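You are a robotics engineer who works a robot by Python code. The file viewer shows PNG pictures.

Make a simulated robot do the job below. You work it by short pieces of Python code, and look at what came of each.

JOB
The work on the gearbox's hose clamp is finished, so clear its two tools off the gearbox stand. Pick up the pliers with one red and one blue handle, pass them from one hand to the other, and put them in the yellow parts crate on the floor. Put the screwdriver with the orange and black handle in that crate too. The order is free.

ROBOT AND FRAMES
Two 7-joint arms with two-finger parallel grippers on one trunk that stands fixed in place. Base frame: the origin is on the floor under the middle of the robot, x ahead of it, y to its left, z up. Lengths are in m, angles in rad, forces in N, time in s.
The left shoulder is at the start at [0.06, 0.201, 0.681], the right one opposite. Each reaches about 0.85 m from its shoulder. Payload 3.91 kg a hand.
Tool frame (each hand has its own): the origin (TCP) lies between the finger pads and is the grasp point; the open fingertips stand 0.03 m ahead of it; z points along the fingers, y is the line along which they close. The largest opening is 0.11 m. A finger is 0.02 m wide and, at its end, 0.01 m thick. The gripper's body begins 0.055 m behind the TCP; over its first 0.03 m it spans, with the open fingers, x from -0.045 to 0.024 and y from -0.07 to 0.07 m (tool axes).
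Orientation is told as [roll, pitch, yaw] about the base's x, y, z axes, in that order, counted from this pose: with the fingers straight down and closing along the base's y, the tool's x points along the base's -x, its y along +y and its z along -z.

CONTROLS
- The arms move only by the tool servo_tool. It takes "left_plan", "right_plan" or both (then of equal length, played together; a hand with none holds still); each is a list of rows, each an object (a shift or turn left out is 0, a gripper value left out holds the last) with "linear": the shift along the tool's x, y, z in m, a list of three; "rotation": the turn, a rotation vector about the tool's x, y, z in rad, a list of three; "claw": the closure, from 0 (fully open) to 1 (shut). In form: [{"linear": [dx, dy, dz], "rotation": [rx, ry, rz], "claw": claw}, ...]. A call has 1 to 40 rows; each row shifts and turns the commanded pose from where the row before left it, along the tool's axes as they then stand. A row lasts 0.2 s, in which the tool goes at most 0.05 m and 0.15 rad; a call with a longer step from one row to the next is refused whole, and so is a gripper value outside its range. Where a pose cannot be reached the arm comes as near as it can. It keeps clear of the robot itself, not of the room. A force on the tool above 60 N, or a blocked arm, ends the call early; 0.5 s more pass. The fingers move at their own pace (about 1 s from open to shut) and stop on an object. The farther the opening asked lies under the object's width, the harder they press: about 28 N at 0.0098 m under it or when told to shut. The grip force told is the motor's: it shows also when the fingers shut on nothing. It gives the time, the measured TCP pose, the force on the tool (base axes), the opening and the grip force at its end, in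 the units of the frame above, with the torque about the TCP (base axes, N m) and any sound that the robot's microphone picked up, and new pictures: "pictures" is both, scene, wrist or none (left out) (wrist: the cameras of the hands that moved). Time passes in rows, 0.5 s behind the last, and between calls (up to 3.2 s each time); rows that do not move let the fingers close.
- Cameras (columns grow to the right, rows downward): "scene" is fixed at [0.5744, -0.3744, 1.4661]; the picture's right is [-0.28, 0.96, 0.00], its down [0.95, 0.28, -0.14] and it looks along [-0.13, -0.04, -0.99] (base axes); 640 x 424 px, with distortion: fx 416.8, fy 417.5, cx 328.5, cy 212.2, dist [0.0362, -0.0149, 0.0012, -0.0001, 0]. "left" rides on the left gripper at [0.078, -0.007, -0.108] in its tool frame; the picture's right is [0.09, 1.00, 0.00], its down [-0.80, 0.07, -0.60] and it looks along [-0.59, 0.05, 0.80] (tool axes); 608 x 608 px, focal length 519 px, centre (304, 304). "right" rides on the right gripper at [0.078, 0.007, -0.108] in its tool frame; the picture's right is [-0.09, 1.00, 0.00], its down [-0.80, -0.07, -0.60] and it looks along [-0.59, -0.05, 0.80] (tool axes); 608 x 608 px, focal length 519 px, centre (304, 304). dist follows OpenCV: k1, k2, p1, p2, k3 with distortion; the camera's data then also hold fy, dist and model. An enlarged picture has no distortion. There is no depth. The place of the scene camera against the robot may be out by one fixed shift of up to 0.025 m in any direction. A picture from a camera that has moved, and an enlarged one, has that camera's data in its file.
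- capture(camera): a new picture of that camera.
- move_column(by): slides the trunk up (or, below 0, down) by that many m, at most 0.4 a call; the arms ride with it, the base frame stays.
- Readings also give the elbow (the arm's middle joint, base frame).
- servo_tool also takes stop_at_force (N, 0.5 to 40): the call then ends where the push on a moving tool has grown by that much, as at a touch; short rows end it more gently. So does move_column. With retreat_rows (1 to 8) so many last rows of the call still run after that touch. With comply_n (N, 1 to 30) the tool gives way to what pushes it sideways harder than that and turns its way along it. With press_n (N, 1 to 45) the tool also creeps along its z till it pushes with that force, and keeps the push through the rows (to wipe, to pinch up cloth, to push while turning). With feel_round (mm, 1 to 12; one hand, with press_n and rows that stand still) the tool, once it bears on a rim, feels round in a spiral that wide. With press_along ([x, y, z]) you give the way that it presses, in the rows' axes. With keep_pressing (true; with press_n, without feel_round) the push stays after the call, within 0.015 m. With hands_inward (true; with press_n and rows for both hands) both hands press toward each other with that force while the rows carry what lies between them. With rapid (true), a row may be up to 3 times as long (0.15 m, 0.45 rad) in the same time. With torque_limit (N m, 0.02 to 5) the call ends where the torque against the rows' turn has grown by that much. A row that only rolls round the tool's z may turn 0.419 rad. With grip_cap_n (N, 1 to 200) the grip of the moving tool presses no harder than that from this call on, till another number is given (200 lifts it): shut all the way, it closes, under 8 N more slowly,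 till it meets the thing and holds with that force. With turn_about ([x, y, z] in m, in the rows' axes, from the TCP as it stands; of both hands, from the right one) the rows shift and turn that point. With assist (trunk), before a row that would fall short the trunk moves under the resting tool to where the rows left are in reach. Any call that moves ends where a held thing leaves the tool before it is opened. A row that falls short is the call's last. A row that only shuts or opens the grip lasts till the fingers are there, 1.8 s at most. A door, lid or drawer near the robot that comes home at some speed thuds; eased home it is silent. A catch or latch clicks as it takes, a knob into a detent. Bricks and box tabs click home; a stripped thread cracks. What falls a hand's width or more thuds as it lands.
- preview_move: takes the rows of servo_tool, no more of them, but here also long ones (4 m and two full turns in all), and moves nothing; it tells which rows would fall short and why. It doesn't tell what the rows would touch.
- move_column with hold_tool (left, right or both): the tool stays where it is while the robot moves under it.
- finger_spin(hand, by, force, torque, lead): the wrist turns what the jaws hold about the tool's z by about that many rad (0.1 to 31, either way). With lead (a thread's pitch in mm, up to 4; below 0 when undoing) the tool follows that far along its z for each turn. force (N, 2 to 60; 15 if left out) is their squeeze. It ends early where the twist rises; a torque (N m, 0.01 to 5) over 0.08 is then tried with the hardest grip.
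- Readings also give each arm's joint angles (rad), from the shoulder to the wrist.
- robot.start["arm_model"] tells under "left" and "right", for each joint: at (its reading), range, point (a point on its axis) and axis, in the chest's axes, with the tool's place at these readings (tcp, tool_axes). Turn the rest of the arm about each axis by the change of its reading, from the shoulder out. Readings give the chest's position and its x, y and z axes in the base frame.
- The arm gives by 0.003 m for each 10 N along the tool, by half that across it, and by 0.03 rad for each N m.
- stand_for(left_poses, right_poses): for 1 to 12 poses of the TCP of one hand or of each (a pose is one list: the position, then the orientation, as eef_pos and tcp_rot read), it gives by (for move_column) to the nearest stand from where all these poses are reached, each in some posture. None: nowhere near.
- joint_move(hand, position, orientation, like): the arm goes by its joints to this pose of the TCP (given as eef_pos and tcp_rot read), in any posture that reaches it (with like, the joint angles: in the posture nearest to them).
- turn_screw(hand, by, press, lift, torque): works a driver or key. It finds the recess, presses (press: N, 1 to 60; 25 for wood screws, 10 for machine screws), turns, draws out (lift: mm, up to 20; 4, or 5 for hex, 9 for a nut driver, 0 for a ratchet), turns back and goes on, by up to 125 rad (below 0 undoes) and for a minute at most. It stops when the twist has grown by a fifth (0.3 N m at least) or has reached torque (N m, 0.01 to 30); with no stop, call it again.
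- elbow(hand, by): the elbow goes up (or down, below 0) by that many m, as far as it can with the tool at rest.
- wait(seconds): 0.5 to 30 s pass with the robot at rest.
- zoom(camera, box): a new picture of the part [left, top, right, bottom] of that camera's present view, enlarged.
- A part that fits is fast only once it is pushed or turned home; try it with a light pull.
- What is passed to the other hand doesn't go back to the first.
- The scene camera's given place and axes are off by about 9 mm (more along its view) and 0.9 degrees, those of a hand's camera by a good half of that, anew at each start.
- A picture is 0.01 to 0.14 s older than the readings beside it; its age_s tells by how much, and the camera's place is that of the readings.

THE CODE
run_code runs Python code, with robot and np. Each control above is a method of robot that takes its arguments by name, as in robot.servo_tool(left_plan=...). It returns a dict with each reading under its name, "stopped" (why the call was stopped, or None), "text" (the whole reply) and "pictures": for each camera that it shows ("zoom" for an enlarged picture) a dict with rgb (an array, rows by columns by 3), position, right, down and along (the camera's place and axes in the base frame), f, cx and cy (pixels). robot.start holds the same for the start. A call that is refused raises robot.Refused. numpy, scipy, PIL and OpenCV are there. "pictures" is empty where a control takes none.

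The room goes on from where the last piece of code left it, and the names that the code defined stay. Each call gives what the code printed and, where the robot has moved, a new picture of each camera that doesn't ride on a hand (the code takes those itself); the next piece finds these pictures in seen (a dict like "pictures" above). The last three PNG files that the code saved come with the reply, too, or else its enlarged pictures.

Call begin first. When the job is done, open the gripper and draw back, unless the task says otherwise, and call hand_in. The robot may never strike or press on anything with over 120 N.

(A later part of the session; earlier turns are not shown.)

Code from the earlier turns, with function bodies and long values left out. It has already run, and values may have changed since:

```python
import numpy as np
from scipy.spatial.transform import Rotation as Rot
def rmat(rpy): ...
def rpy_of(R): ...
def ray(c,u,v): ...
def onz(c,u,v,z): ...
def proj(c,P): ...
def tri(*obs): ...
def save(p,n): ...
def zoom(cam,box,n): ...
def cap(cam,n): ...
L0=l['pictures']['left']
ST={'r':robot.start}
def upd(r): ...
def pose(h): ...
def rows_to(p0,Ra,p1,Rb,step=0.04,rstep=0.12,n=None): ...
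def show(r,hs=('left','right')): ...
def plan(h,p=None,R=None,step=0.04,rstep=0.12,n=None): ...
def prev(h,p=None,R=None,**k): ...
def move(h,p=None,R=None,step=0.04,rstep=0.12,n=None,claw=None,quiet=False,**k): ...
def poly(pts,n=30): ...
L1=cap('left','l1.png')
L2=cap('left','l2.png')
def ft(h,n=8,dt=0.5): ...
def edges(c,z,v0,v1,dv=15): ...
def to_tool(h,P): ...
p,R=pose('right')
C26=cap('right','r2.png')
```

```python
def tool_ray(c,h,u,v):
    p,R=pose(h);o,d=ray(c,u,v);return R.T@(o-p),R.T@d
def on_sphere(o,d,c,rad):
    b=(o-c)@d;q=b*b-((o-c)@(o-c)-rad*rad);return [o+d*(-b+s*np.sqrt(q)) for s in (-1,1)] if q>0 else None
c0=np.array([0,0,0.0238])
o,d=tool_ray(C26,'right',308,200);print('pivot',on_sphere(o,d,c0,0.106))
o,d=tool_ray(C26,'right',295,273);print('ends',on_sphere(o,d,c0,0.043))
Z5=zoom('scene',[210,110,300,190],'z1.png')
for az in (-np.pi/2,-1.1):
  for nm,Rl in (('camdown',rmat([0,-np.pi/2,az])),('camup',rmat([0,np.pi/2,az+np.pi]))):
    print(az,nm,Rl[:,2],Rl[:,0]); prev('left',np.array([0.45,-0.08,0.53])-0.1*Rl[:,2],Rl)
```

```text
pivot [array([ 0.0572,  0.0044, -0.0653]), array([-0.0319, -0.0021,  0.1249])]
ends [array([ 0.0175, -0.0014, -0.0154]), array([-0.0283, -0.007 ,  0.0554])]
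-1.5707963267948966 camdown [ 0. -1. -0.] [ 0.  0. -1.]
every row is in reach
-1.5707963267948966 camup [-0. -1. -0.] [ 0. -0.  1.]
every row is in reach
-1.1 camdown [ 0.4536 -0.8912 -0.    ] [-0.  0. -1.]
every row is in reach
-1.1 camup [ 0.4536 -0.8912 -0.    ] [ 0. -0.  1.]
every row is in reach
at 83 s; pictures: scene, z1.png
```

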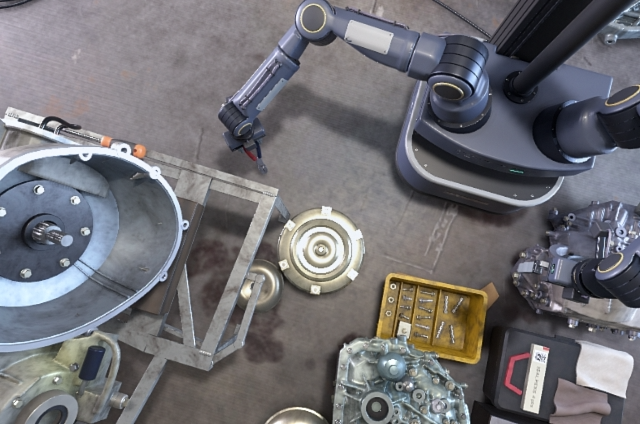

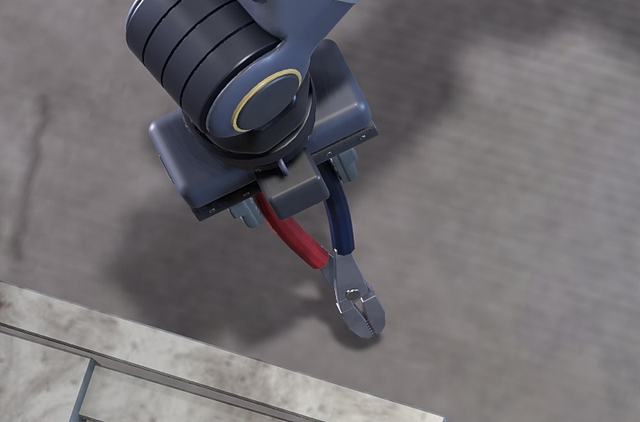

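```python
az=-1.1
Rl=rmat([0,-np.pi/2,az]);Rh=rmat([0,0.27,az+np.pi/2])
H=np.array([0.52,-0.18,0.56])   # right contact point
move('left',H+[0,0,-0.05]-0.16*Rl[:,2],Rl,claw=0.4)
move('right',[0.25,-0.62,0.36],rmat([0,0.27,0.7]),step=0.015,rstep=0.04)
move('right',[0.28,-0.45,0.60],rmat([0,0.27,0.6]),step=0.02,rstep=0.04)
C27=cap('right','r1.png')
```

```text
left p [ 0.4495 -0.0381  0.5103] rpy [-2.846 -1.566  1.746] F [0.2, 0.0, 1.1] T [0.0, 0.0, 0.0] gap 0.0656 grip 0.1 
   q [0.644, 1.112, 0.915, 2.169, -0.977, -0.522, -0.539] elb [0.3031, 0.4231, 0.6421]
stopped None t 87.3 chest [0.001, -0.0005, 0.5638]
  TXT: left joints allow a turn about the tool's z of: [2.967, -6.109]
right p [ 0.2519 -0.6196  0.3612] rpy [0.006 0.269 0.7  ] F [0.6, 0.2, -1.8] T [-0.03, 0.0, 0.02] gap 0.0507 grip 27.4 
   q [1.754, 0.888, 1.253, 1.616, -1.443, 1.365, -0.873] elb [0.0101, -0.5183, 0.6734]
stopped None t 90.2 chest [0.0006, -0.0003, 0.5628]
  TXT: right joints allow a turn about the tool's z of: [3.84, -2.094]
right p [ 0.2796 -0.4486  0.5967] rpy [0.    0.271 0.604] F [0.1, 0.0, -3.5] T [-0.04, -0.01, -0.01] gap 0.0507 grip 27.5 
   q [1.957, 0.38, 1.888, 1.766, -0.866, 1.724, -0.606] elb [0.0112, -0.4164, 0.8191]
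stopped None t 94.0 chest [0.0006, -0.0001, 0.5631]
  TXT: right joints allow a turn about the tool's z of: [3.665, -2.618]
at 94 s; pictures: scene, r1.png
```

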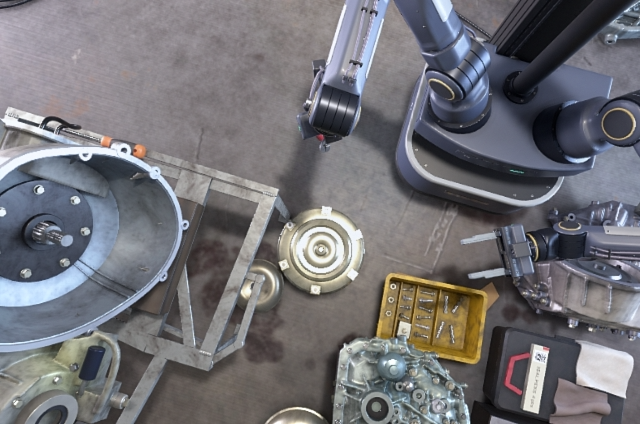

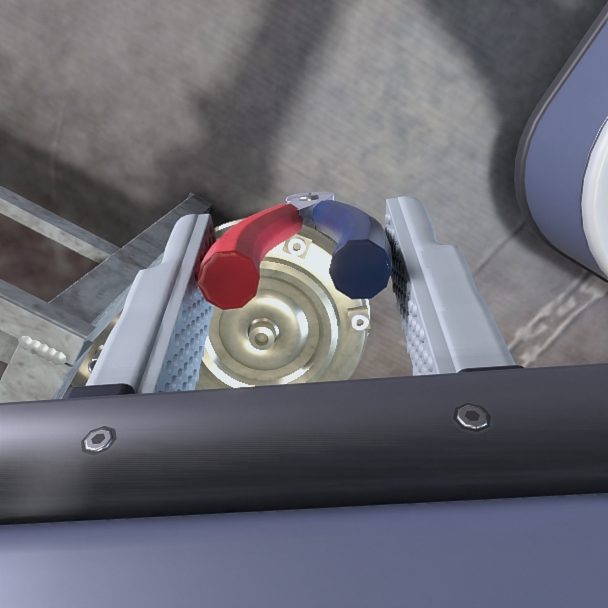

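```python
prev('right',H-0.0238*Rh[:,2],Rh)
move('right',[0.47,-0.30,0.59],Rh,step=0.02,rstep=0.04,quiet=True)
move('right',H-0.0238*Rh[:,2],Rh,step=0.015,rstep=0.04)
L3=cap('left','l1.png');C28=cap('right','r1.png')
Z6=zoom('scene',[370,190,530,310],'z1.png')
```

```text
every row is in reach
right p [ 0.5241 -0.177   0.581 ] rpy [-0.008  0.27   0.471] F [0.3, -0.8, -2.8] T [-0.02, -0.06, 0.0] gap 0.0507 grip 27.5 
   q [0.126, 0.81, 0.745, 1.08, -0.813, 1.873, 0.07] elb [0.2994, -0.3109, 0.7705]
stopped None t 99.5 chest [0.0006, 0.0002, 0.5625]
  TXT: right joints allow a turn about the tool's z of: [3.142, -3.142]
at 99 s; pictures: scene, l1.png, r1.png, z1.png
```

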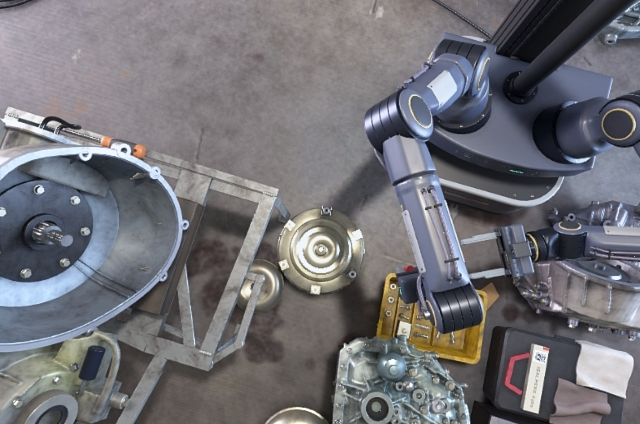

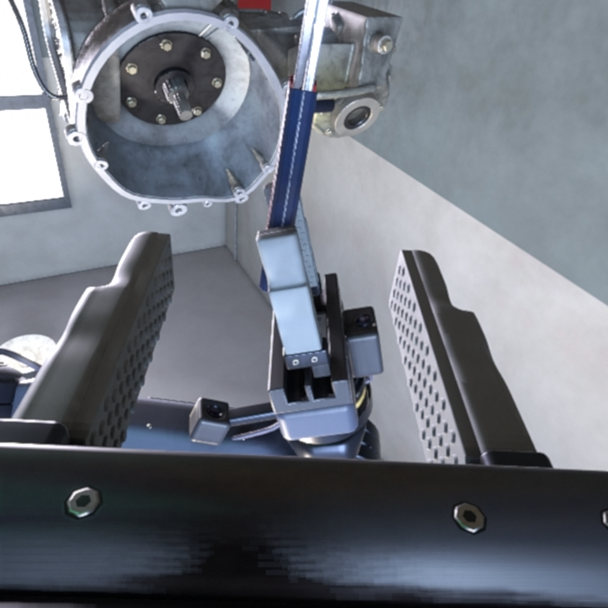

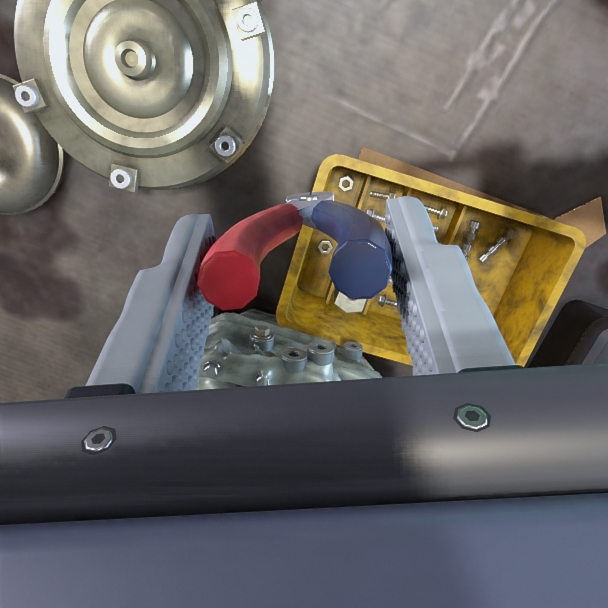

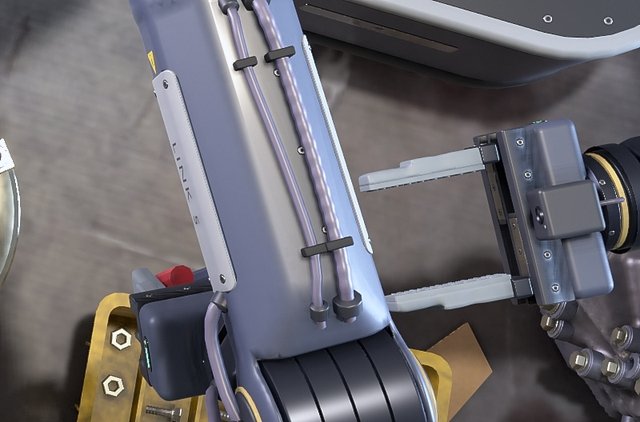

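```python
pr,Rr=pose('right');Hc=pr+0.0238*Rr[:,2]
print('contact in left frame',to_tool('left',Hc))
ax=Rr@np.array([-np.sin(0.28),0,np.cos(0.28)]);print('axis',ax,pose('left')[1].T@ax)
zc=to_tool('left',Hc)[2]
for (u,v,dz) in [(283,228,-0.019),(293,160,-0.017),(303,95,-0.009),(314,5,-0.005)]:
    o,d=tool_ray(L3,'left',u,v);print(o+d*(zc+dz-o[2])/d[2])
o,d=tool_ray(L3,'left',276,233);print('right fingertip',o+d*(zc-0.03-o[2])/d[2],to_tool('left',pr+0.03*Rr[:,2]+0.03*Rr[:,1]))
G=Hc+0.05*ax
move('left',G-0.075*Rl[:,2],Rl,step=0.02,claw=0.55)
L4=cap('left','l1.png')
```

```text
contact in left frame [-0.0469 -0.0034  0.1591]
axis [ 0.0124 -0.0023 -0.9999] [0.9999 0.0115 0.0042]
[-0.0553 -0.0072  0.1401]
[-0.0178 -0.0047  0.1421]
[ 0.0115 -0.0023  0.1501]
[ 0.0489 -0.0007  0.1541]
right fingertip [-0.0526 -0.0106  0.1291] [-0.0408 -0.0051  0.1292]
left p [ 0.4837 -0.114   0.5084] rpy [-0.88  -1.567 -0.223] F [0.9, 0.4, 0.5] T [0.0, -0.01, 0.01] gap 0.0499 grip 0.1 
   q [0.361, 1.185, 0.85, 1.974, -0.794, -0.55, -0.611] elb [0.3539, 0.3525, 0.6437]
stopped None t 101.0 chest [0.0007, 0.0001, 0.5625]
  TXT: left joints allow a turn about the tool's z of: [4.189, -5.934]
at 101 s; pictures: scene, l1.png
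```

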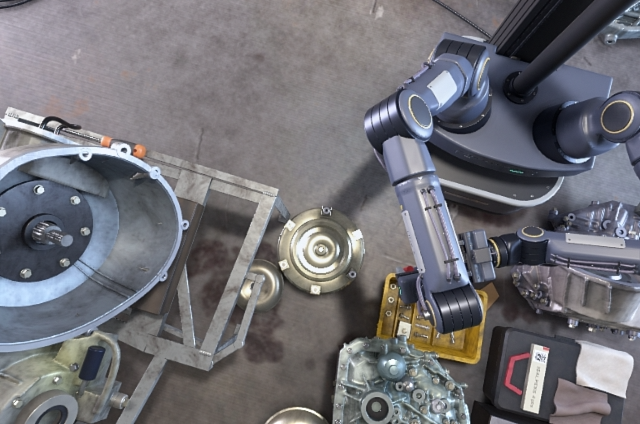

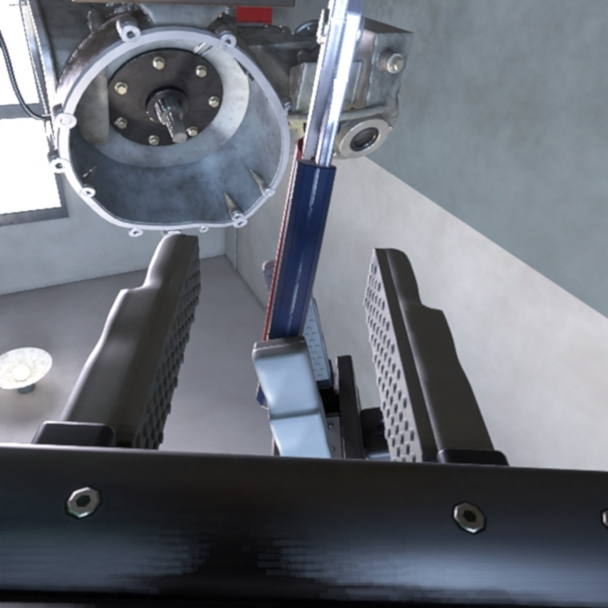

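```python
zc=to_tool('left',Hc)[2];print(to_tool('left',Hc))
for (u,v,z) in [(198,236,0.03),(375,249,0.03),(288,335,zc-0.024),(302,250,zc-0.021),(318,165,zc-0.015),(334,80,zc-0.012),(279,343,zc-0.03)]:
    o,d=tool_ray(L4,'left',u,v);print(o+d*(z-o[2])/d[2])
print(tri((L3,303,92),(L4,318,164))[0], to_tool('left',tri((L3,303,92),(L4,318,164))[0]))
```

```text
[-0.0498  0.0012  0.0745]
[-0.0025 -0.0323  0.03  ]
[-0.0022  0.0224  0.03  ]
[-0.0565 -0.0013  0.0505]
[-0.0184  0.001   0.0535]
[0.0117 0.0038 0.0595]
[0.0385 0.006  0.0625]
[-0.0558 -0.0048  0.0445]
[ 0.5124 -0.1646  0.496 ] [0.0123 0.0028 0.0582]
at 101 s; pictures: none, as the robot has not moved
```

```python
def fixL(c):
    c=dict(c);c['position']=np.array(c['position'])+0.0058*np.array(c['right'])-0.0105*np.array(c['down']);return c
L4f=fixL(L4);pts=[]
for (u,v,z) in [(198,236,0.03),(375,249,0.03),(288,335,zc-0.024),(302,250,zc-0.021),(318,165,zc-0.015),(334,80,zc-0.012),(279,343,zc-0.03)]:
    o,d=tool_ray(L4f,'left',u,v);pts.append(o+d*(z-o[2])/d[2]);print(pts[-1])
k=np.polyfit([q[0] for q in pts[2:6]],[q[1] for q in pts[2:6]],1);print(k)
pl,Rl0=pose('left')
Rl2=Rl0@Rot.from_rotvec([0,0,k[0]]).as_matrix()
Gl=pl+Rl0@np.array([0,k[1]-0.001,zc-0.005])
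move('left',Gl-0.045*Rl2[:,2],Rl2,step=0.01,quiet=True)
move('left',Gl,Rl2,step=0.005,stop_at_force=3)
L5=cap('left','l1.png');C29=cap('right','r1.png')
```

```text
[ 0.01   -0.0262  0.03  ]
[0.0103 0.0261 0.03  ]
[-0.0423  0.0035  0.0505]
[-0.0058  0.0057  0.0535]
[0.0231 0.0084 0.0595]
[0.0488 0.0106 0.0625]
[-0.0415  0.0002  0.0445]
[0.0787 0.0066]
left p [ 0.5207 -0.1753  0.5071] rpy [ 1.557 -1.495 -2.659] F [0.7, 0.1, 0.0] T [0.0, 0.02, -0.02] gap 0.0499 grip 0.0 
   q [0.171, 1.267, 0.813, 1.747, -0.766, -0.517, -0.648] elb [0.3785, 0.2876, 0.641]
stopped None t 104.6 chest [0.0007, -0.0, 0.5625]
  TXT: left joints allow a turn about the tool's z of: [4.014, -5.934]
at 105 s; pictures: scene, l1.png, r1.png
```

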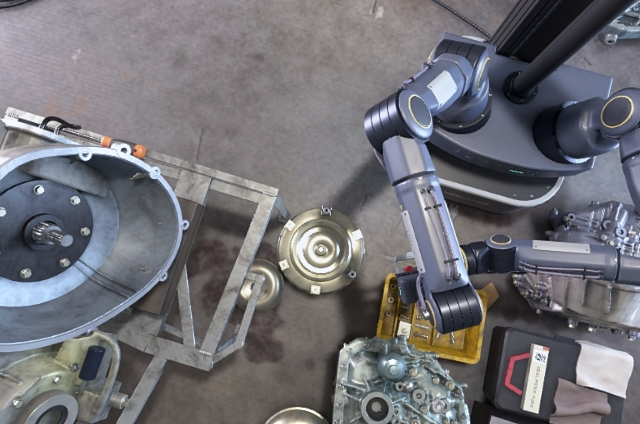

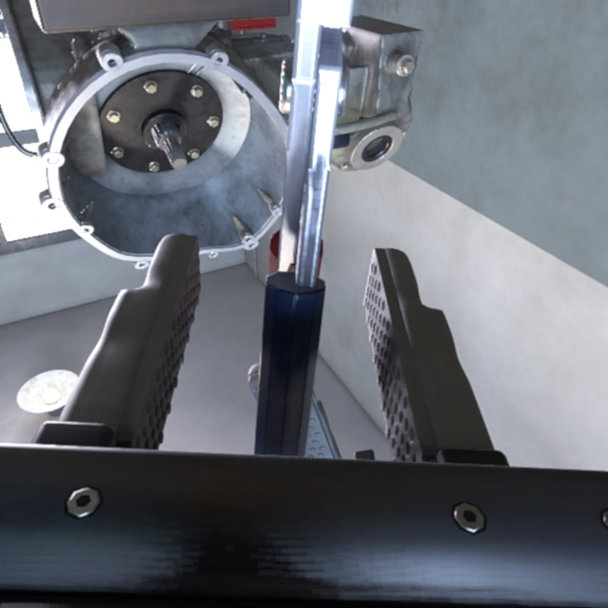

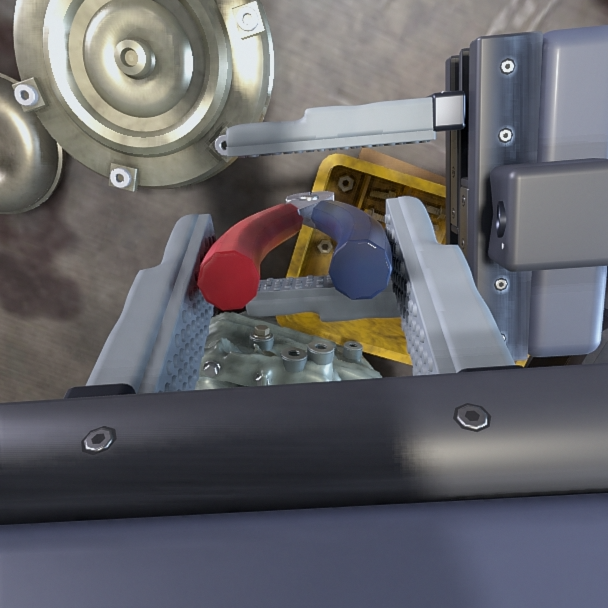

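```python
rows=[{'linear':[0,0.0018,0.001]},{}]+[{'claw':float(c)} for c in np.arange(0.62,0.93,0.05)]+[{'claw':1.0},{},{}]
r=upd(robot.servo_tool(left_plan=rows));show(r)
L6=cap('left','l1.png');C30=cap('right','r1.png')
```

```text
left p [ 0.5224 -0.1751  0.5085] rpy [ 1.477 -1.496 -2.576] F [-2.5, -0.9, -0.2] T [0.05, -0.09, 0.05] gap 0.0139 grip 27.6 
   q [0.168, 1.262, 0.81, 1.744, -0.759, -0.511, -0.646] elb [0.3799, 0.2882, 0.6415]
right p [ 0.5257 -0.1765  0.5815] rpy [-0.007  0.275  0.469] F [2.9, 0.7, -1.7] T [0.08, -0.06, -0.04] gap 0.0507 grip 27.3 
   q [0.122, 0.817, 0.742, 1.07, -0.812, 1.878, 0.068] elb [0.3033, -0.3102, 0.7711]
stopped None t 108.8 chest [0.0007, -0.0, 0.5625]
  TXT: left joints allow a turn about the tool's z of: [4.014, -5.934]
at 109 s; pictures: scene, l1.png, r1.png
```

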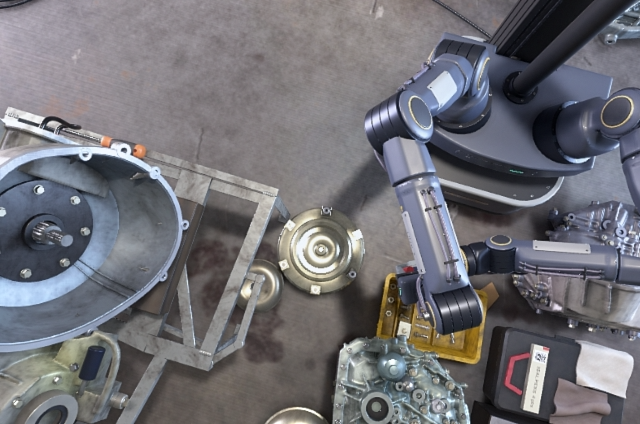

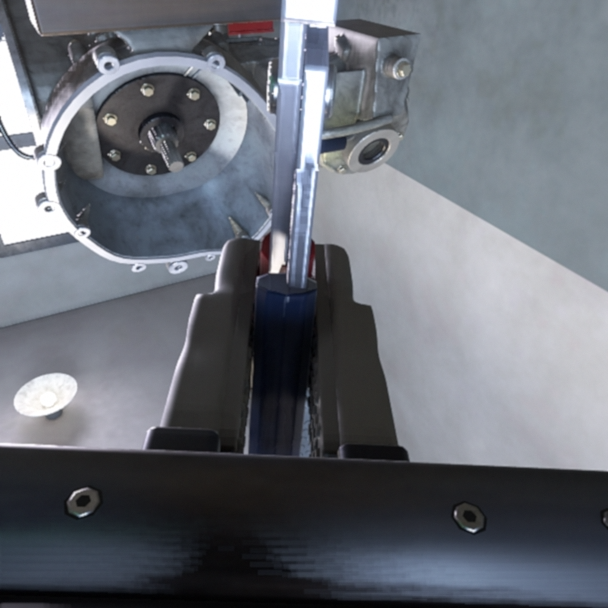

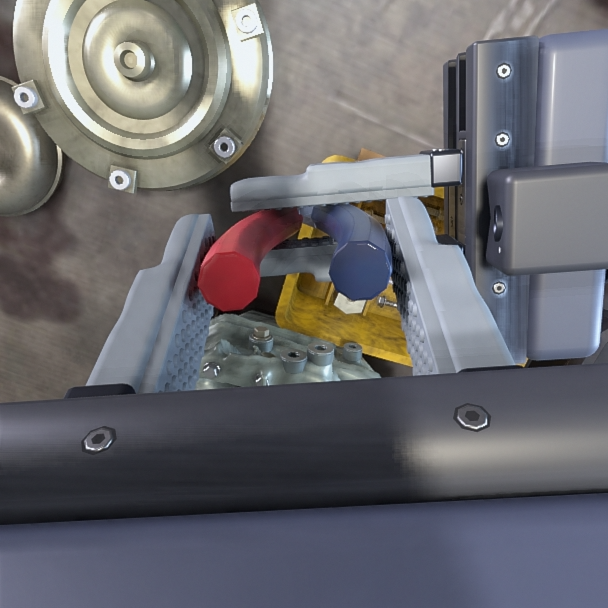

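```python
r=upd(robot.servo_tool(right_plan=[{'claw':0.58},{'claw':0.52},{'claw':0.46},{'claw':0.40},{},{}]));show(r)
C31=cap('right','r1.png')
pr,Rr=pose('right')
move('right',pr+[0,0,0.07],Rr,step=0.01,stop_at_force=4)
ft('left',5)
L7=cap('left','l1.png');C32=cap('right','r2.png')
```

```text
left p [ 0.5229 -0.175   0.5084] rpy [ 1.468 -1.498 -2.568] F [-0.3, 0.0, 0.2] T [0.01, 0.02, -0.01] gap 0.0139 grip 28.2 
   q [0.169, 1.264, 0.813, 1.742, -0.763, -0.508, -0.642] elb [0.3799, 0.2888, 0.6414]
right p [ 0.5252 -0.1766  0.5824] rpy [-0.004  0.277  0.475] F [0.4, -0.4, -0.2] T [0.01, 0.01, -0.02] gap 0.0654 grip 0.0 
   q [0.124, 0.815, 0.742, 1.072, -0.812, 1.878, 0.063] elb [0.3033, -0.3102, 0.7711]
stopped None t 110.8 chest [0.0007, -0.0, 0.5625]
  TXT: right joints allow a turn about the tool's z of: [3.142, -3.142]
right p [ 0.5232 -0.1779  0.6527] rpy [-0.004  0.277  0.475] F [0.5, -0.4, 0.5] T [-0.04, -0.02, -0.02] gap 0.0654 grip 0.1 
   q [-0.031, 0.757, 0.576, 0.874, -0.719, 2.021, -0.051] elb [0.2927, -0.2781, 0.7966]
stopped None t 114.0 chest [0.0014, -0.0003, 0.5629]
  TXT: right joints allow a turn about the tool's z of: [3.316, -2.967]
left F [-0.28 -0.26  0.04] [0.4792 0.4499 0.1497] T [-0.002  0.012 -0.006] [0.0133 0.0172 0.0185]
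at 117 s; pictures: scene, r1.png, l1.png, r2.png
```

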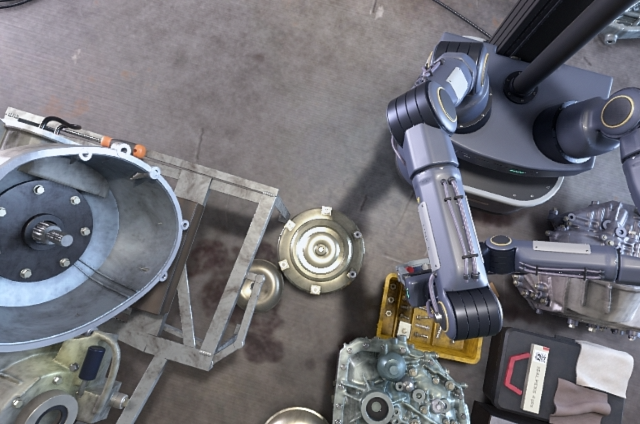

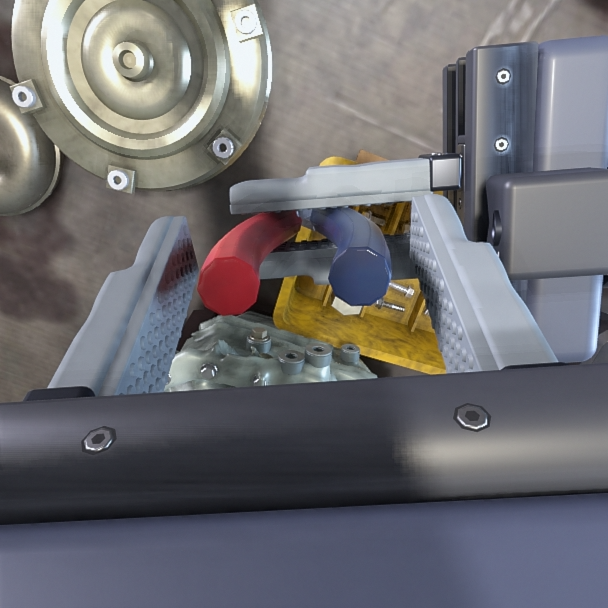

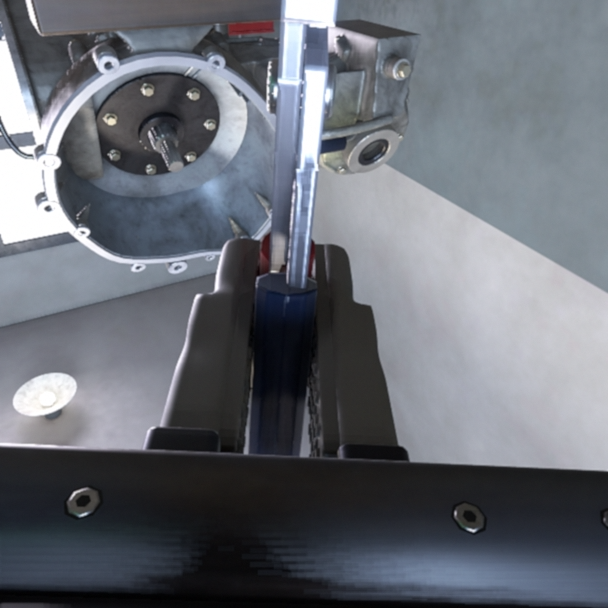

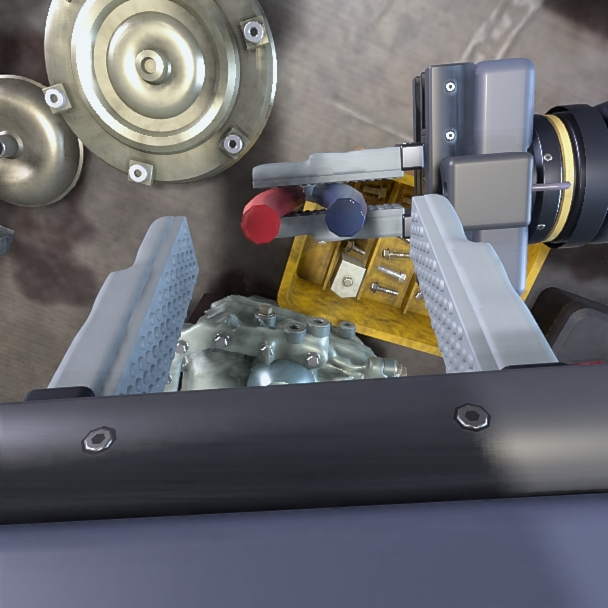

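```python
move('right',[0.42,-0.36,0.64],rmat([0,0,0.47]),quiet=True)
A0,A1,A2=fixL(L0),fixL(L1),fixL(L2)
K={}
K['nr']=tri((A0,479,92),(A1,347,41),(A2,536,113),(C28,583,233))
K['nl']=tri((A0,223,95),(A1,4,46),(A2,141,118),(C28,326,158))
K['fr']=tri((A0,455,245),(A1,342,249))
K['fl']=tri((A0,237,249),(A2,180,330),(C28,278,320))
K['nut']=tri((A0,262,164),(A1,106,146),(A2,219,209))
K['block']=tri((A0,298,202),(A1,149,194),(A2,268,263))
K['d3']=tri((A0,365,211),(A1,239,206),(A2,362,273))
K['d2']=tri((A1,179,207),(A2,294,274))
K['boss']=tri((A0,301,257),(A1,131,261),(A2,266,346),(C28,352,348))
K['boss2']=tri((A0,259,275),(A2,190,398),(C28,321,347))
for k_,v_ in K.items(): print(k_,v_)
cc=(K['nr'][0]+K['nl'][0]+K['fr'][0]+K['fl'][0])/4
es=K['nr'][0]-K['nl'][0]+K['fr'][0]-K['fl'][0];es[2]=0;es/=np.linalg.norm(es);et=np.array([es[1],-es[0],0])
print(cc,es,et)
def crate(P): q=np.array(P)-cc;return np.array([q@es,q@et,P[2]])
def fromcrate(s_,t_,z_): q=cc+s_*es+t_*et;q[2]=z_;return q
for k_,v_ in K.items(): print(k_,crate(v_[0]))
print('div',[crate(onz(A2,u,v,0.038)) for u,v in [(237,130),(246,272),(292,130),(294,272),(371,130),(362,272)]])
print('inner rim',[crate(onz(A2,u,v,cc[2])) for u,v in [(335,126),(320,325),(162,220),(512,200)]])
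print('block',[crate(onz(A2,u,v,0.05)) for u,v in [(251,240),(286,240),(268,283)]])
```

```text
nr (array([0.495 , 0.1463, 0.1043]), [0.0029, 0.0018, 0.0016, 0.004])
nl (array([ 0.5291, -0.1643,  0.0993]), [0.0016, 0.0001, 0.0003, 0.0012])
fr (array([0.7079, 0.171 , 0.1079]), [0.0014, 0.0014])
fl (array([ 0.7315, -0.1419,  0.118 ]), [0.0026, 0.0025, 0.0045])
nut (array([ 0.6498, -0.1158,  0.0081]), [0.0008, 0.0006, 0.0008])
block (array([ 0.6869, -0.058 ,  0.051 ]), [0.0012, 0.0009, 0.0009])
d3 (array([0.7004, 0.0467, 0.035 ]), [0.0016, 0.0013, 0.0014])
d2 (array([ 0.7111, -0.0278,  0.0318]), [0.0003, 0.0003])
boss (array([ 0.7127, -0.0528,  0.1578]), [0.0029, 0.0018, 0.0021, 0.0033])
boss2 (array([ 0.6838, -0.1041,  0.2529]), [0.0029, 0.0008, 0.0036])
[0.6159 0.0028 0.1074] [-0.0922  0.9957  0.    ] [0.9957 0.0922 0.    ]
nr [ 0.1541 -0.1071  0.1043]
nl [-0.1584 -0.1018  0.0993]
fr [0.159  0.1071 0.1079]
fl [-0.1547  0.1018  0.118 ]
nut [-0.1212  0.0228  0.0081]
block [-0.067   0.0651  0.051 ]
d3 [0.0359 0.0883 0.035 ]
d2 [-0.0392  0.092   0.0318]
boss [-0.0643  0.0913  0.1578]
boss2 [-0.1127  0.0578  0.2529]
div [array([-0.0902, -0.0725,  0.038 ]), array([-0.0923,  0.0851,  0.038 ]), array([-0.0388, -0.0726,  0.038 ]), array([-0.0388,  0.085 ,  0.038 ]), array([ 0.0348, -0.0727,  0.038 ]), array([0.0368, 0.0847, 0.038 ])]
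inner rim [array([-0.0026, -0.0983,  0.1074]), array([-0.0109,  0.1047,  0.1074]), array([-0.154 , -0.0148,  0.1074]), array([ 0.153 , -0.0348,  0.1074])]
block [array([-0.0828,  0.0377,  0.05  ]), array([-0.0464,  0.0376,  0.05  ]), array([-0.0673,  0.0917,  0.05  ])]
at 118 s; pictures: scene
```

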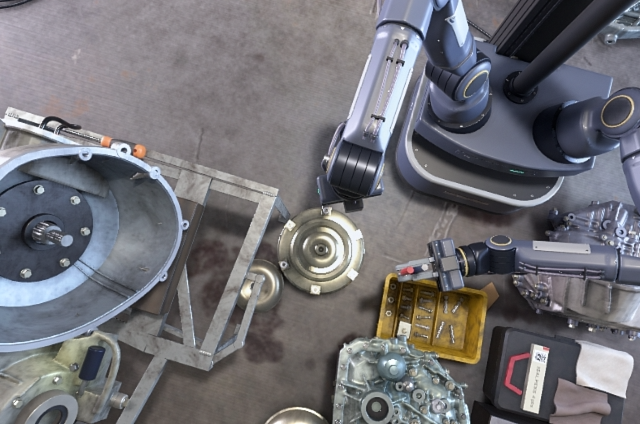

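```python
def Rcrate(rho,pit):
    return np.array([es,et,[0,0,-1.]]).T@Rot.from_rotvec([-rho,0,0]).as_matrix()@Rot.from_rotvec([0,-pit,0]).as_matrix()
Rc=Rcrate(0.2,0.08);print(Rc)
Pc=fromcrate(-0.012,-0.002,0.062);print(Pc)
move('left',fromcrate(0.0,-0.09,0.42),Rc,step=0.02,rstep=0.07)
prev('left',Pc,Rc)
move('left',fromcrate(-0.012,-0.04,0.22),Rc,step=0.02)
L8=cap('left','l1.png')
zoom('scene',[350,240,530,380],'z1.png');
```

```text
[[-0.0761  0.9759  0.2046]
 [ 0.994   0.0904 -0.0613]
 [-0.0783  0.1987 -0.9769]]
[ 0.615  -0.0093  0.062 ]
left p [ 0.5261 -0.0062  0.4188] rpy [ 0.201 -0.083 -1.503] F [-0.1, -0.3, 0.9] T [0.01, 0.01, -0.01] gap 0.0139 grip 27.7 
   q [-0.325, 0.878, 0.178, 1.534, -0.702, 0.789, -0.579] elb [0.3063, 0.1958, 0.7959]
stopped None t 123.6 chest [0.001, -0.0006, 0.5629]
  TXT: left joints allow a turn about the tool's z of: [2.618, -4.712]
every row is in reach
left p [ 0.5791 -0.0135  0.2199] rpy [ 0.203 -0.079 -1.494] F [-0.8, 1.2, 0.0] T [0.04, 0.0, 0.0] gap 0.0139 grip 27.9 
   q [-0.255, 1.382, 0.058, 1.211, -0.794, 0.552, -0.574] elb [0.3827, 0.1444, 0.6525]
stopped None t 126.4 chest [0.0012, -0.0007, 0.563]
  TXT: left joints allow a turn about the tool's z of: [2.618, -4.712]
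at 126 s; pictures: scene, l1.png, z1.png
```

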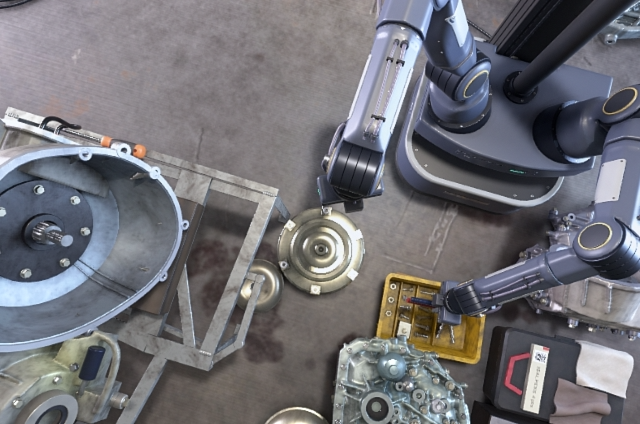

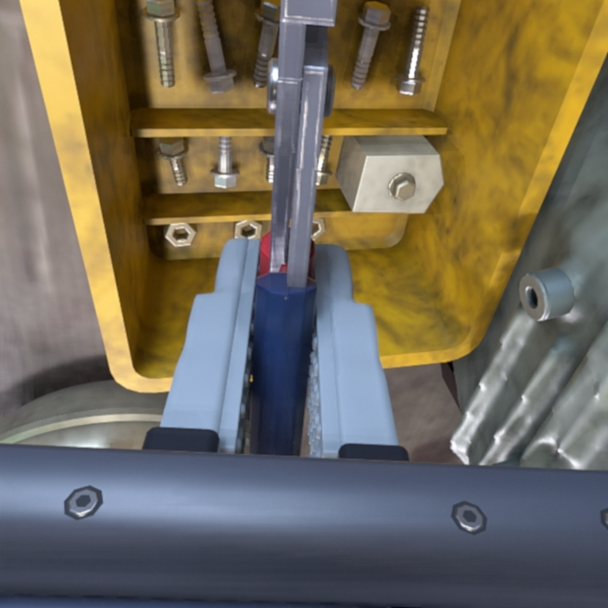

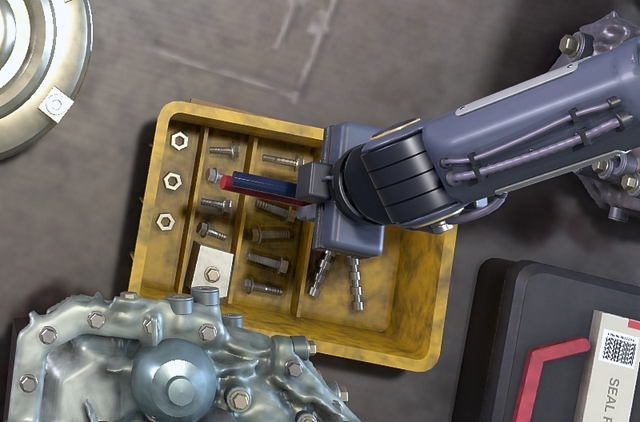

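```python
A8=fixL(L8)
b=tri((A8,402,185),(A2,268,263),(A1,149,194));print('block bolt',b,crate(b[0]))
print('div2',[crate(onz(A8,u,v,0.037)) for u,v in [(135,133),(446,131)]],'div1',crate(onz(A8,146,222,0.037)))
print('rim inner',[crate(onz(A8,u,v,0.108)) for u,v in [(65,10),(120,300),(590,40),(480,325),(420,356)]])
move('left',fromcrate(-0.012,-0.008,0.13),Rc,step=0.012,quiet=True)
move('left',Pc+[0,0,0.02],Rc,step=0.005,stop_at_force=4)
L9=cap('left','l1.png')
```

```text
block bolt (array([ 0.6914, -0.0583,  0.0426]), [0.0017, 0.0011, 0.0022]) [-0.0678  0.0696  0.0426]
div2 [array([-0.0356, -0.0864,  0.037 ]), array([-0.0338,  0.0912,  0.037 ])] div1 [-0.0905 -0.0867  0.037 ]
rim inner [array([ 0.0372, -0.0971,  0.108 ]), array([-0.09  , -0.0972,  0.108 ]), array([0.0355, 0.1054, 0.108 ]), array([-0.1279,  0.111 ,  0.108 ]), array([-0.1518,  0.0769,  0.108 ])]
left p [ 0.6161 -0.0059  0.0801] rpy [ 0.195 -0.078 -1.493] F [0.6, -0.6, -0.4] T [0.0, -0.01, -0.01] gap 0.0139 grip 27.5 
   q [-0.126, 1.836, 0.124, 0.634, -0.766, 0.621, -0.815] elb [0.3841, 0.1322, 0.4946]
stopped None t 131.7 chest [0.0012, -0.0007, 0.5629]
  TXT: left joints allow a turn about the tool's z of: [2.269, -4.363]
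at 132 s; pictures: scene, l1.png
```

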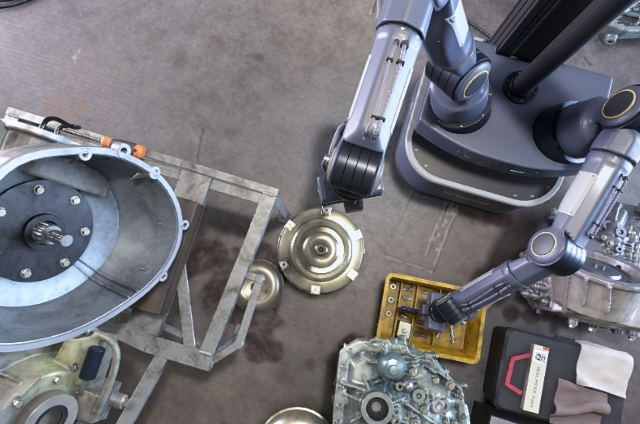

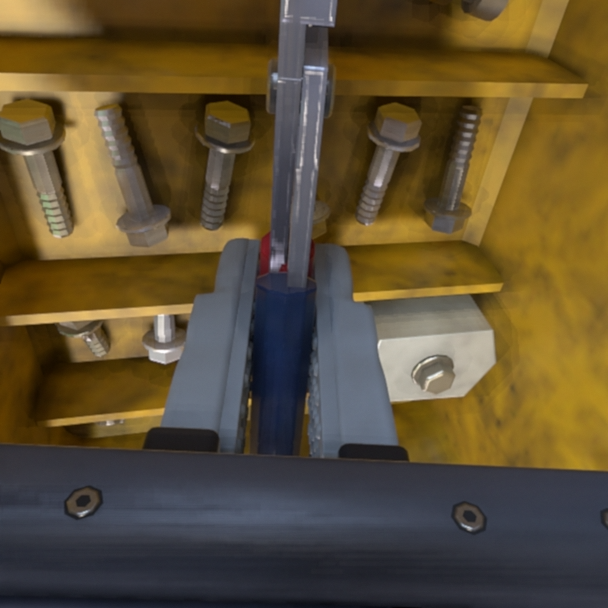

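```python
A9=fixL(L9)
b=tri((A8,446,131),(A9,503,288));print(b,crate(b[0]))
b=tri((A8,402,185),(A9,432,375));print(b,crate(b[0]))
prev('left',Pc+[0,0.002,-0.015],Rc)
move('left',Pc+[0,0.002,-0.015],Rc,step=0.0015,stop_at_force=2.5)
L10=cap('left','l1.png')
zoom('scene',[360,255,510,375],'z1.png');
```

```text
(array([ 0.7097, -0.0218,  0.0379]), [0.0005, 0.0005]) [-0.0331  0.0912  0.0379]
(array([ 0.6832, -0.0497,  0.0562]), [0.0001, 0.0001]) [-0.0584  0.0622  0.0562]
every row is in reach
left p [ 0.6159 -0.0077  0.0615] rpy [ 0.195 -0.08  -1.493] F [-0.8, -0.8, 0.8] T [-0.07, 0.0, -0.05] gap 0.0139 grip 27.8 
   q [-0.113, 1.908, 0.14, 0.534, -0.757, 0.639, -0.86] elb [0.3766, 0.128, 0.4706]
stopped stopped in row 15 (left hand): the force on the tool changed by as much as was asked; the commanded pose now lies on the row's line, as far along as the tool got t 135.2 chest [0.0011, -0.0007, 0.563]
  TXT: left joints allow a turn about the tool's z of: [2.269, -4.189] | stopped in row 15 (left hand): the force on the tool changed by as much as was asked; the commanded pose now lies on the row's line, as far along as the tool got
at 135 s; pictures: scene, l1.png, z1.png
```

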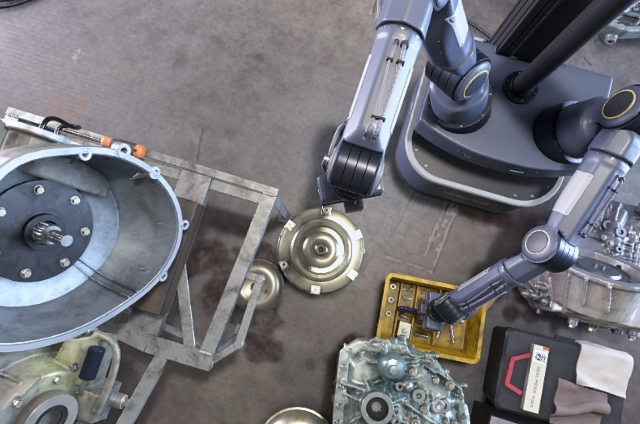

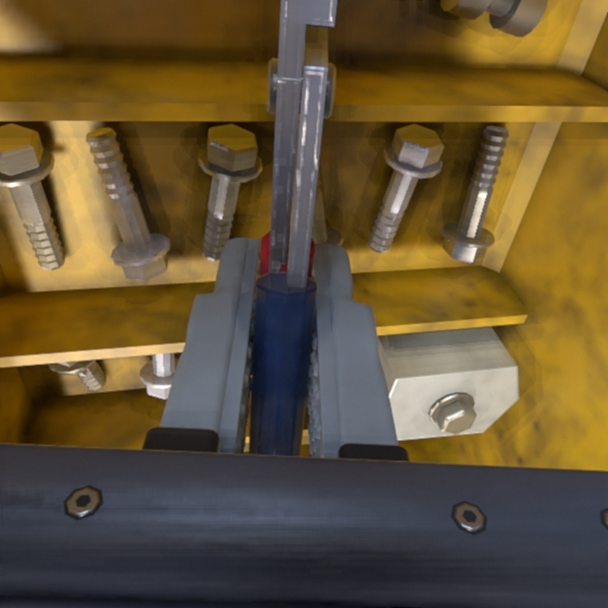

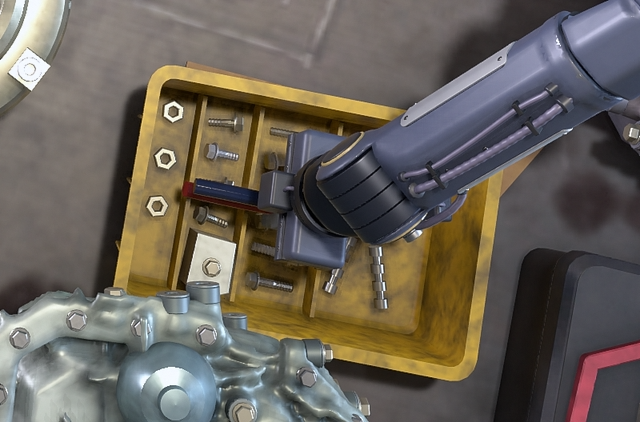

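```python
rows=[{'claw':float(c)} for c in np.arange(0.88,0.44,-0.04)]+[{}]
r=upd(robot.servo_tool(left_plan=rows));show(r,('left',))
L11=cap('left','l1.png')
rows=[{'claw':float(c),'linear':[0,0,-0.0012]} for c in np.arange(0.44,0.15,-0.04)]+[{}]
r=upd(robot.servo_tool(left_plan=rows));show(r,('left',))
L12=cap('left','l2.png')
```

```text
left p [ 0.6151 -0.0071  0.0603] rpy [ 0.196 -0.075 -1.493] F [-1.4, -0.2, -0.9] T [0.01, 0.04, -0.07] gap 0.0572 grip 0.2 
   q [-0.115, 1.909, 0.133, 0.539, -0.759, 0.634, -0.852] elb [0.3776, 0.1291, 0.4712]
stopped None t 139.4 chest [0.0012, -0.0007, 0.5629]
  TXT: left joints allow a turn about the tool's z of: [2.269, -4.189]
left p [ 0.6126 -0.0066  0.0706] rpy [ 0.2   -0.076 -1.493] F [0.5, -1.1, 0.3] T [0.0, 0.01, -0.02] gap 0.0927 grip 0.0 
   q [-0.122, 1.855, 0.112, 0.627, -0.768, 0.604, -0.81] elb [0.3832, 0.1312, 0.4882]
stopped None t 141.9 chest [0.0011, -0.0007, 0.563]
  TXT: left joints allow a turn about the tool's z of: [2.269, -4.363]
at 142 s; pictures: scene, l1.png, l2.png
```

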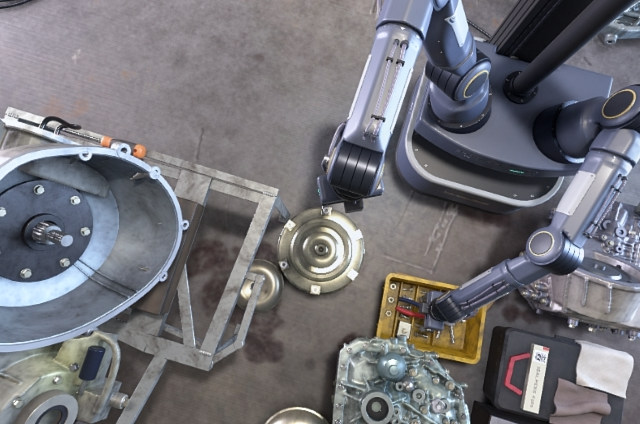

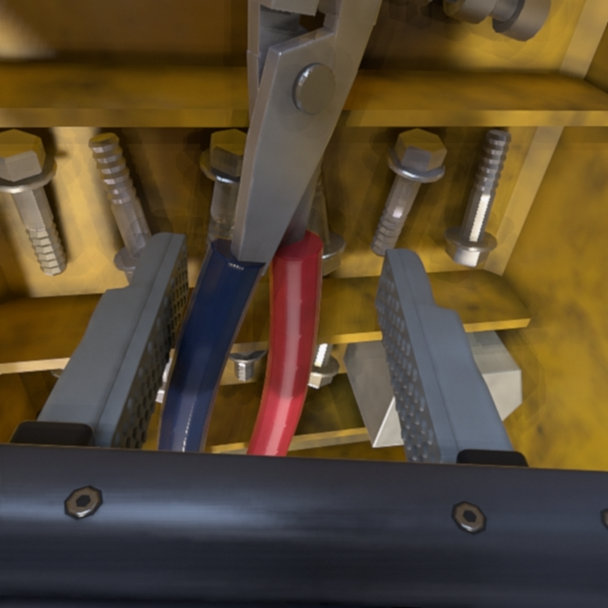

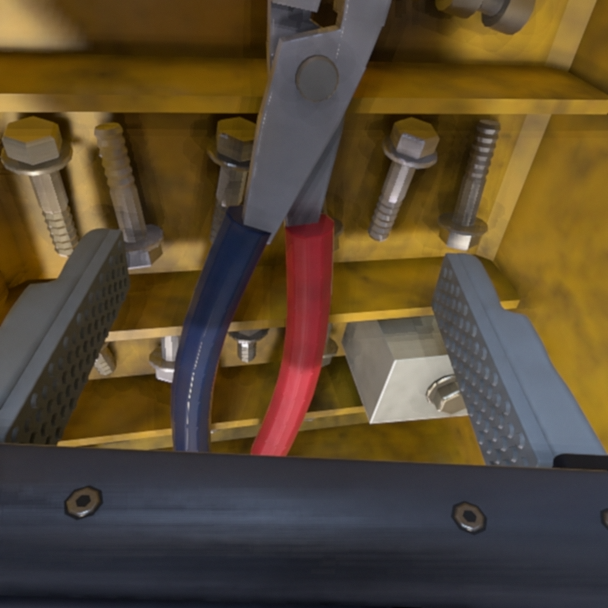

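```python
move('left',fromcrate(-0.012,-0.025,0.16),Rc,step=0.01,stop_at_force=5,quiet=True)
move('left',fromcrate(0.05,-0.06,0.30),Rc,step=0.03,quiet=True)
L13=cap('left','l1.png')
move('left',[0.42,0.20,0.55],rmat([0,0,-1.2]))
zoom('scene',[360,255,510,375],'z1.png');
zoom('scene',[40,100,160,180],'z2.png');
```

```text
left p [0.4226 0.1988 0.5503] rpy [-0.01   0.    -1.206] F [0.4, -0.1, 0.3] T [-0.04, -0.02, 0.0] gap 0.0927 grip 0.1 
   q [-0.054, 0.279, 0.157, 1.777, -0.41, 1.201, -0.826] elb [0.1549, 0.31, 0.8697]
stopped None t 150.6 chest [0.0006, -0.0003, 0.5639]
  TXT: left joints allow a turn about the tool's z of: [2.269, -4.014]
at 151 s; pictures: scene, l1.png, z1.png, z2.png
```

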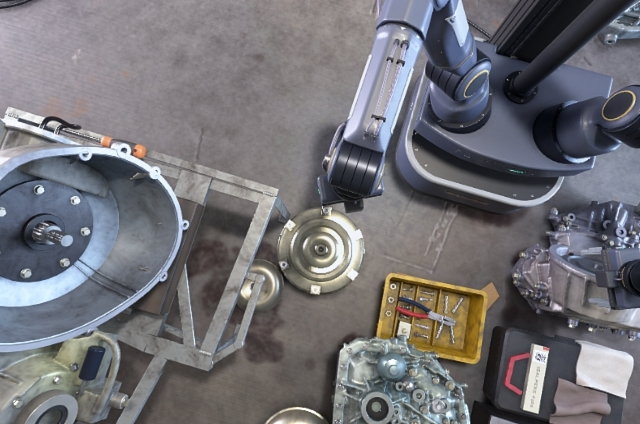

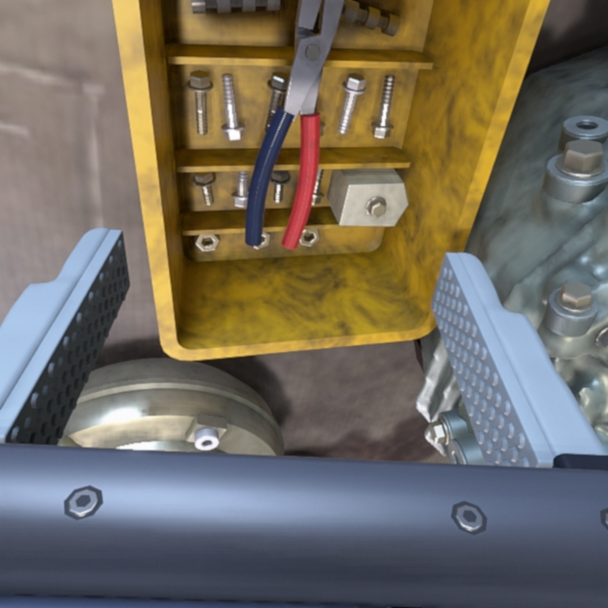

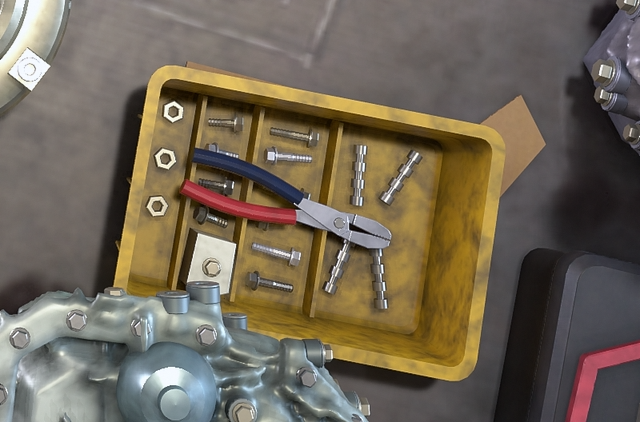

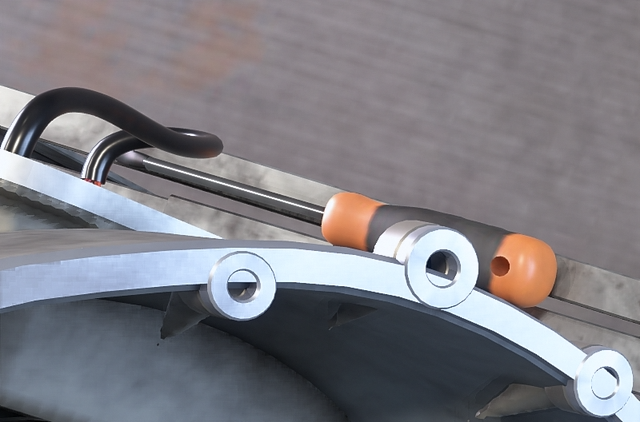

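```python
AM=robot.start['arm_model']
def fk(h,q,chest):
    m=AM[h];T=np.eye(4);pts=[]
    for i in range(7):
        a=np.array(m['axis'][i]);a/=np.linalg.norm(a);p=np.array(m['point'][i])
        pts.append((T@np.r_[p,1])[:3]+chest)
        Ri=Rot.from_rotvec(a*(q[i]-m['at'][i])).as_matrix();Ti=np.eye(4);Ti[:3,:3]=Ri;Ti[:3,3]=p-Ri@p;T=T@Ti
    return (T@np.r_[m['tcp'],1])[:3]+chest,T[:3,:3]@np.array(m['tool_axes']).T,np.array(pts)
r=ST['r'];ch=np.array(r['chest position'])
print(fk('right',r['right_joint angles'],ch)[:2],pose('right'))
for q4 in (0.035,0.2,0.3,0.4,0.5,0.6,0.9):
    q=list(AM['right']['at']);q[3]=q4;P=fk('right',q,ch)[2];print(q4,np.linalg.norm(P[5]-P[1]))
def Rsd(th,ro,camup):
    z=-np.sin(th)*np.array([0,1,0])+np.cos(th)*np.array([np.sin(ro),0,-np.cos(ro)])
    y=np.array([np.cos(ro),0,np.sin(ro)])*(-1 if camup else 1)
    return np.array([np.cross(y,z),y,z]).T
for camup in (0,1):
  for th in (0.7,0.85,1.0,1.15,1.3):
    out=[]
    for ro in (0.0,0.3,0.6):
        R=Rsd(th,ro,camup);P=np.array([0.425,-0.895,0.4665])-0.015*R[:,2];W=P-0.205*R[:,2]
        s_=robot.stand_for(right_poses=[list(P)+list(rpy_of(R))])
        out.append((round(float(np.hypot(W[0]-0.06,W[1]+0.201)),3),s_['text']))
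    print(camup,th,out)
```

```text
(array([ 0.4184, -0.3573,  0.6412]), array([[-0.8908, -0.4544,  0.0049],
       [-0.4544,  0.8908, -0.0016],
       [-0.0036, -0.0037, -1.    ]])) (array([ 0.4193, -0.3578,  0.6382]), array([[-0.8916, -0.4529,  0.0009],
       [-0.4529,  0.8916,  0.0005],
       [-0.001 ,  0.    , -1.    ]]))
0.035 0.6497958947320448
0.2 0.6466606036802369
0.3 0.64262046613963
0.4 0.6369768097243795
0.5 0.629743813102782
0.6 0.6209396517206924
0.9 0.5853409308585612
0 0.7 [(0.662, 'by: None'), (0.636, 'by: None'), (0.615, 'by: 0.0')]
0 0.85 [(0.642, 'by: None'), (0.619, 'by: None'), (0.6, 'by: 0.0')]
0 1.0 [(0.626, 'by: None'), (0.606, 'by: 0.0'), (0.59, 'by: 0.0')]
0 1.15 [(0.614, 'by: 0.0'), (0.598, 'by: 0.0'), (0.585, 'by: 0.0')]
0 1.3 [(0.605, 'by: 0.0'), (0.594, 'by: 0.0'), (0.585, 'by: 0.0')]
1 0.7 [(0.662, 'by: None'), (0.636, 'by: None'), (0.615, 'by: 0.0')]
1 0.85 [(0.642, 'by: None'), (0.619, 'by: None'), (0.6, 'by: 0.0')]
1 1.0 [(0.626, 'by: None'), (0.606, 'by: 0.0'), (0.59, 'by: 0.0')]
1 1.15 [(0.614, 'by: 0.0'), (0.598, 'by: 0.0'), (0.585, 'by: 0.0')]
1 1.3 [(0.605, 'by: 0.0'), (0.594, 'by: 0.0'), (0.585, 'by: 0.0')]
at 151 s; pictures: scene
```

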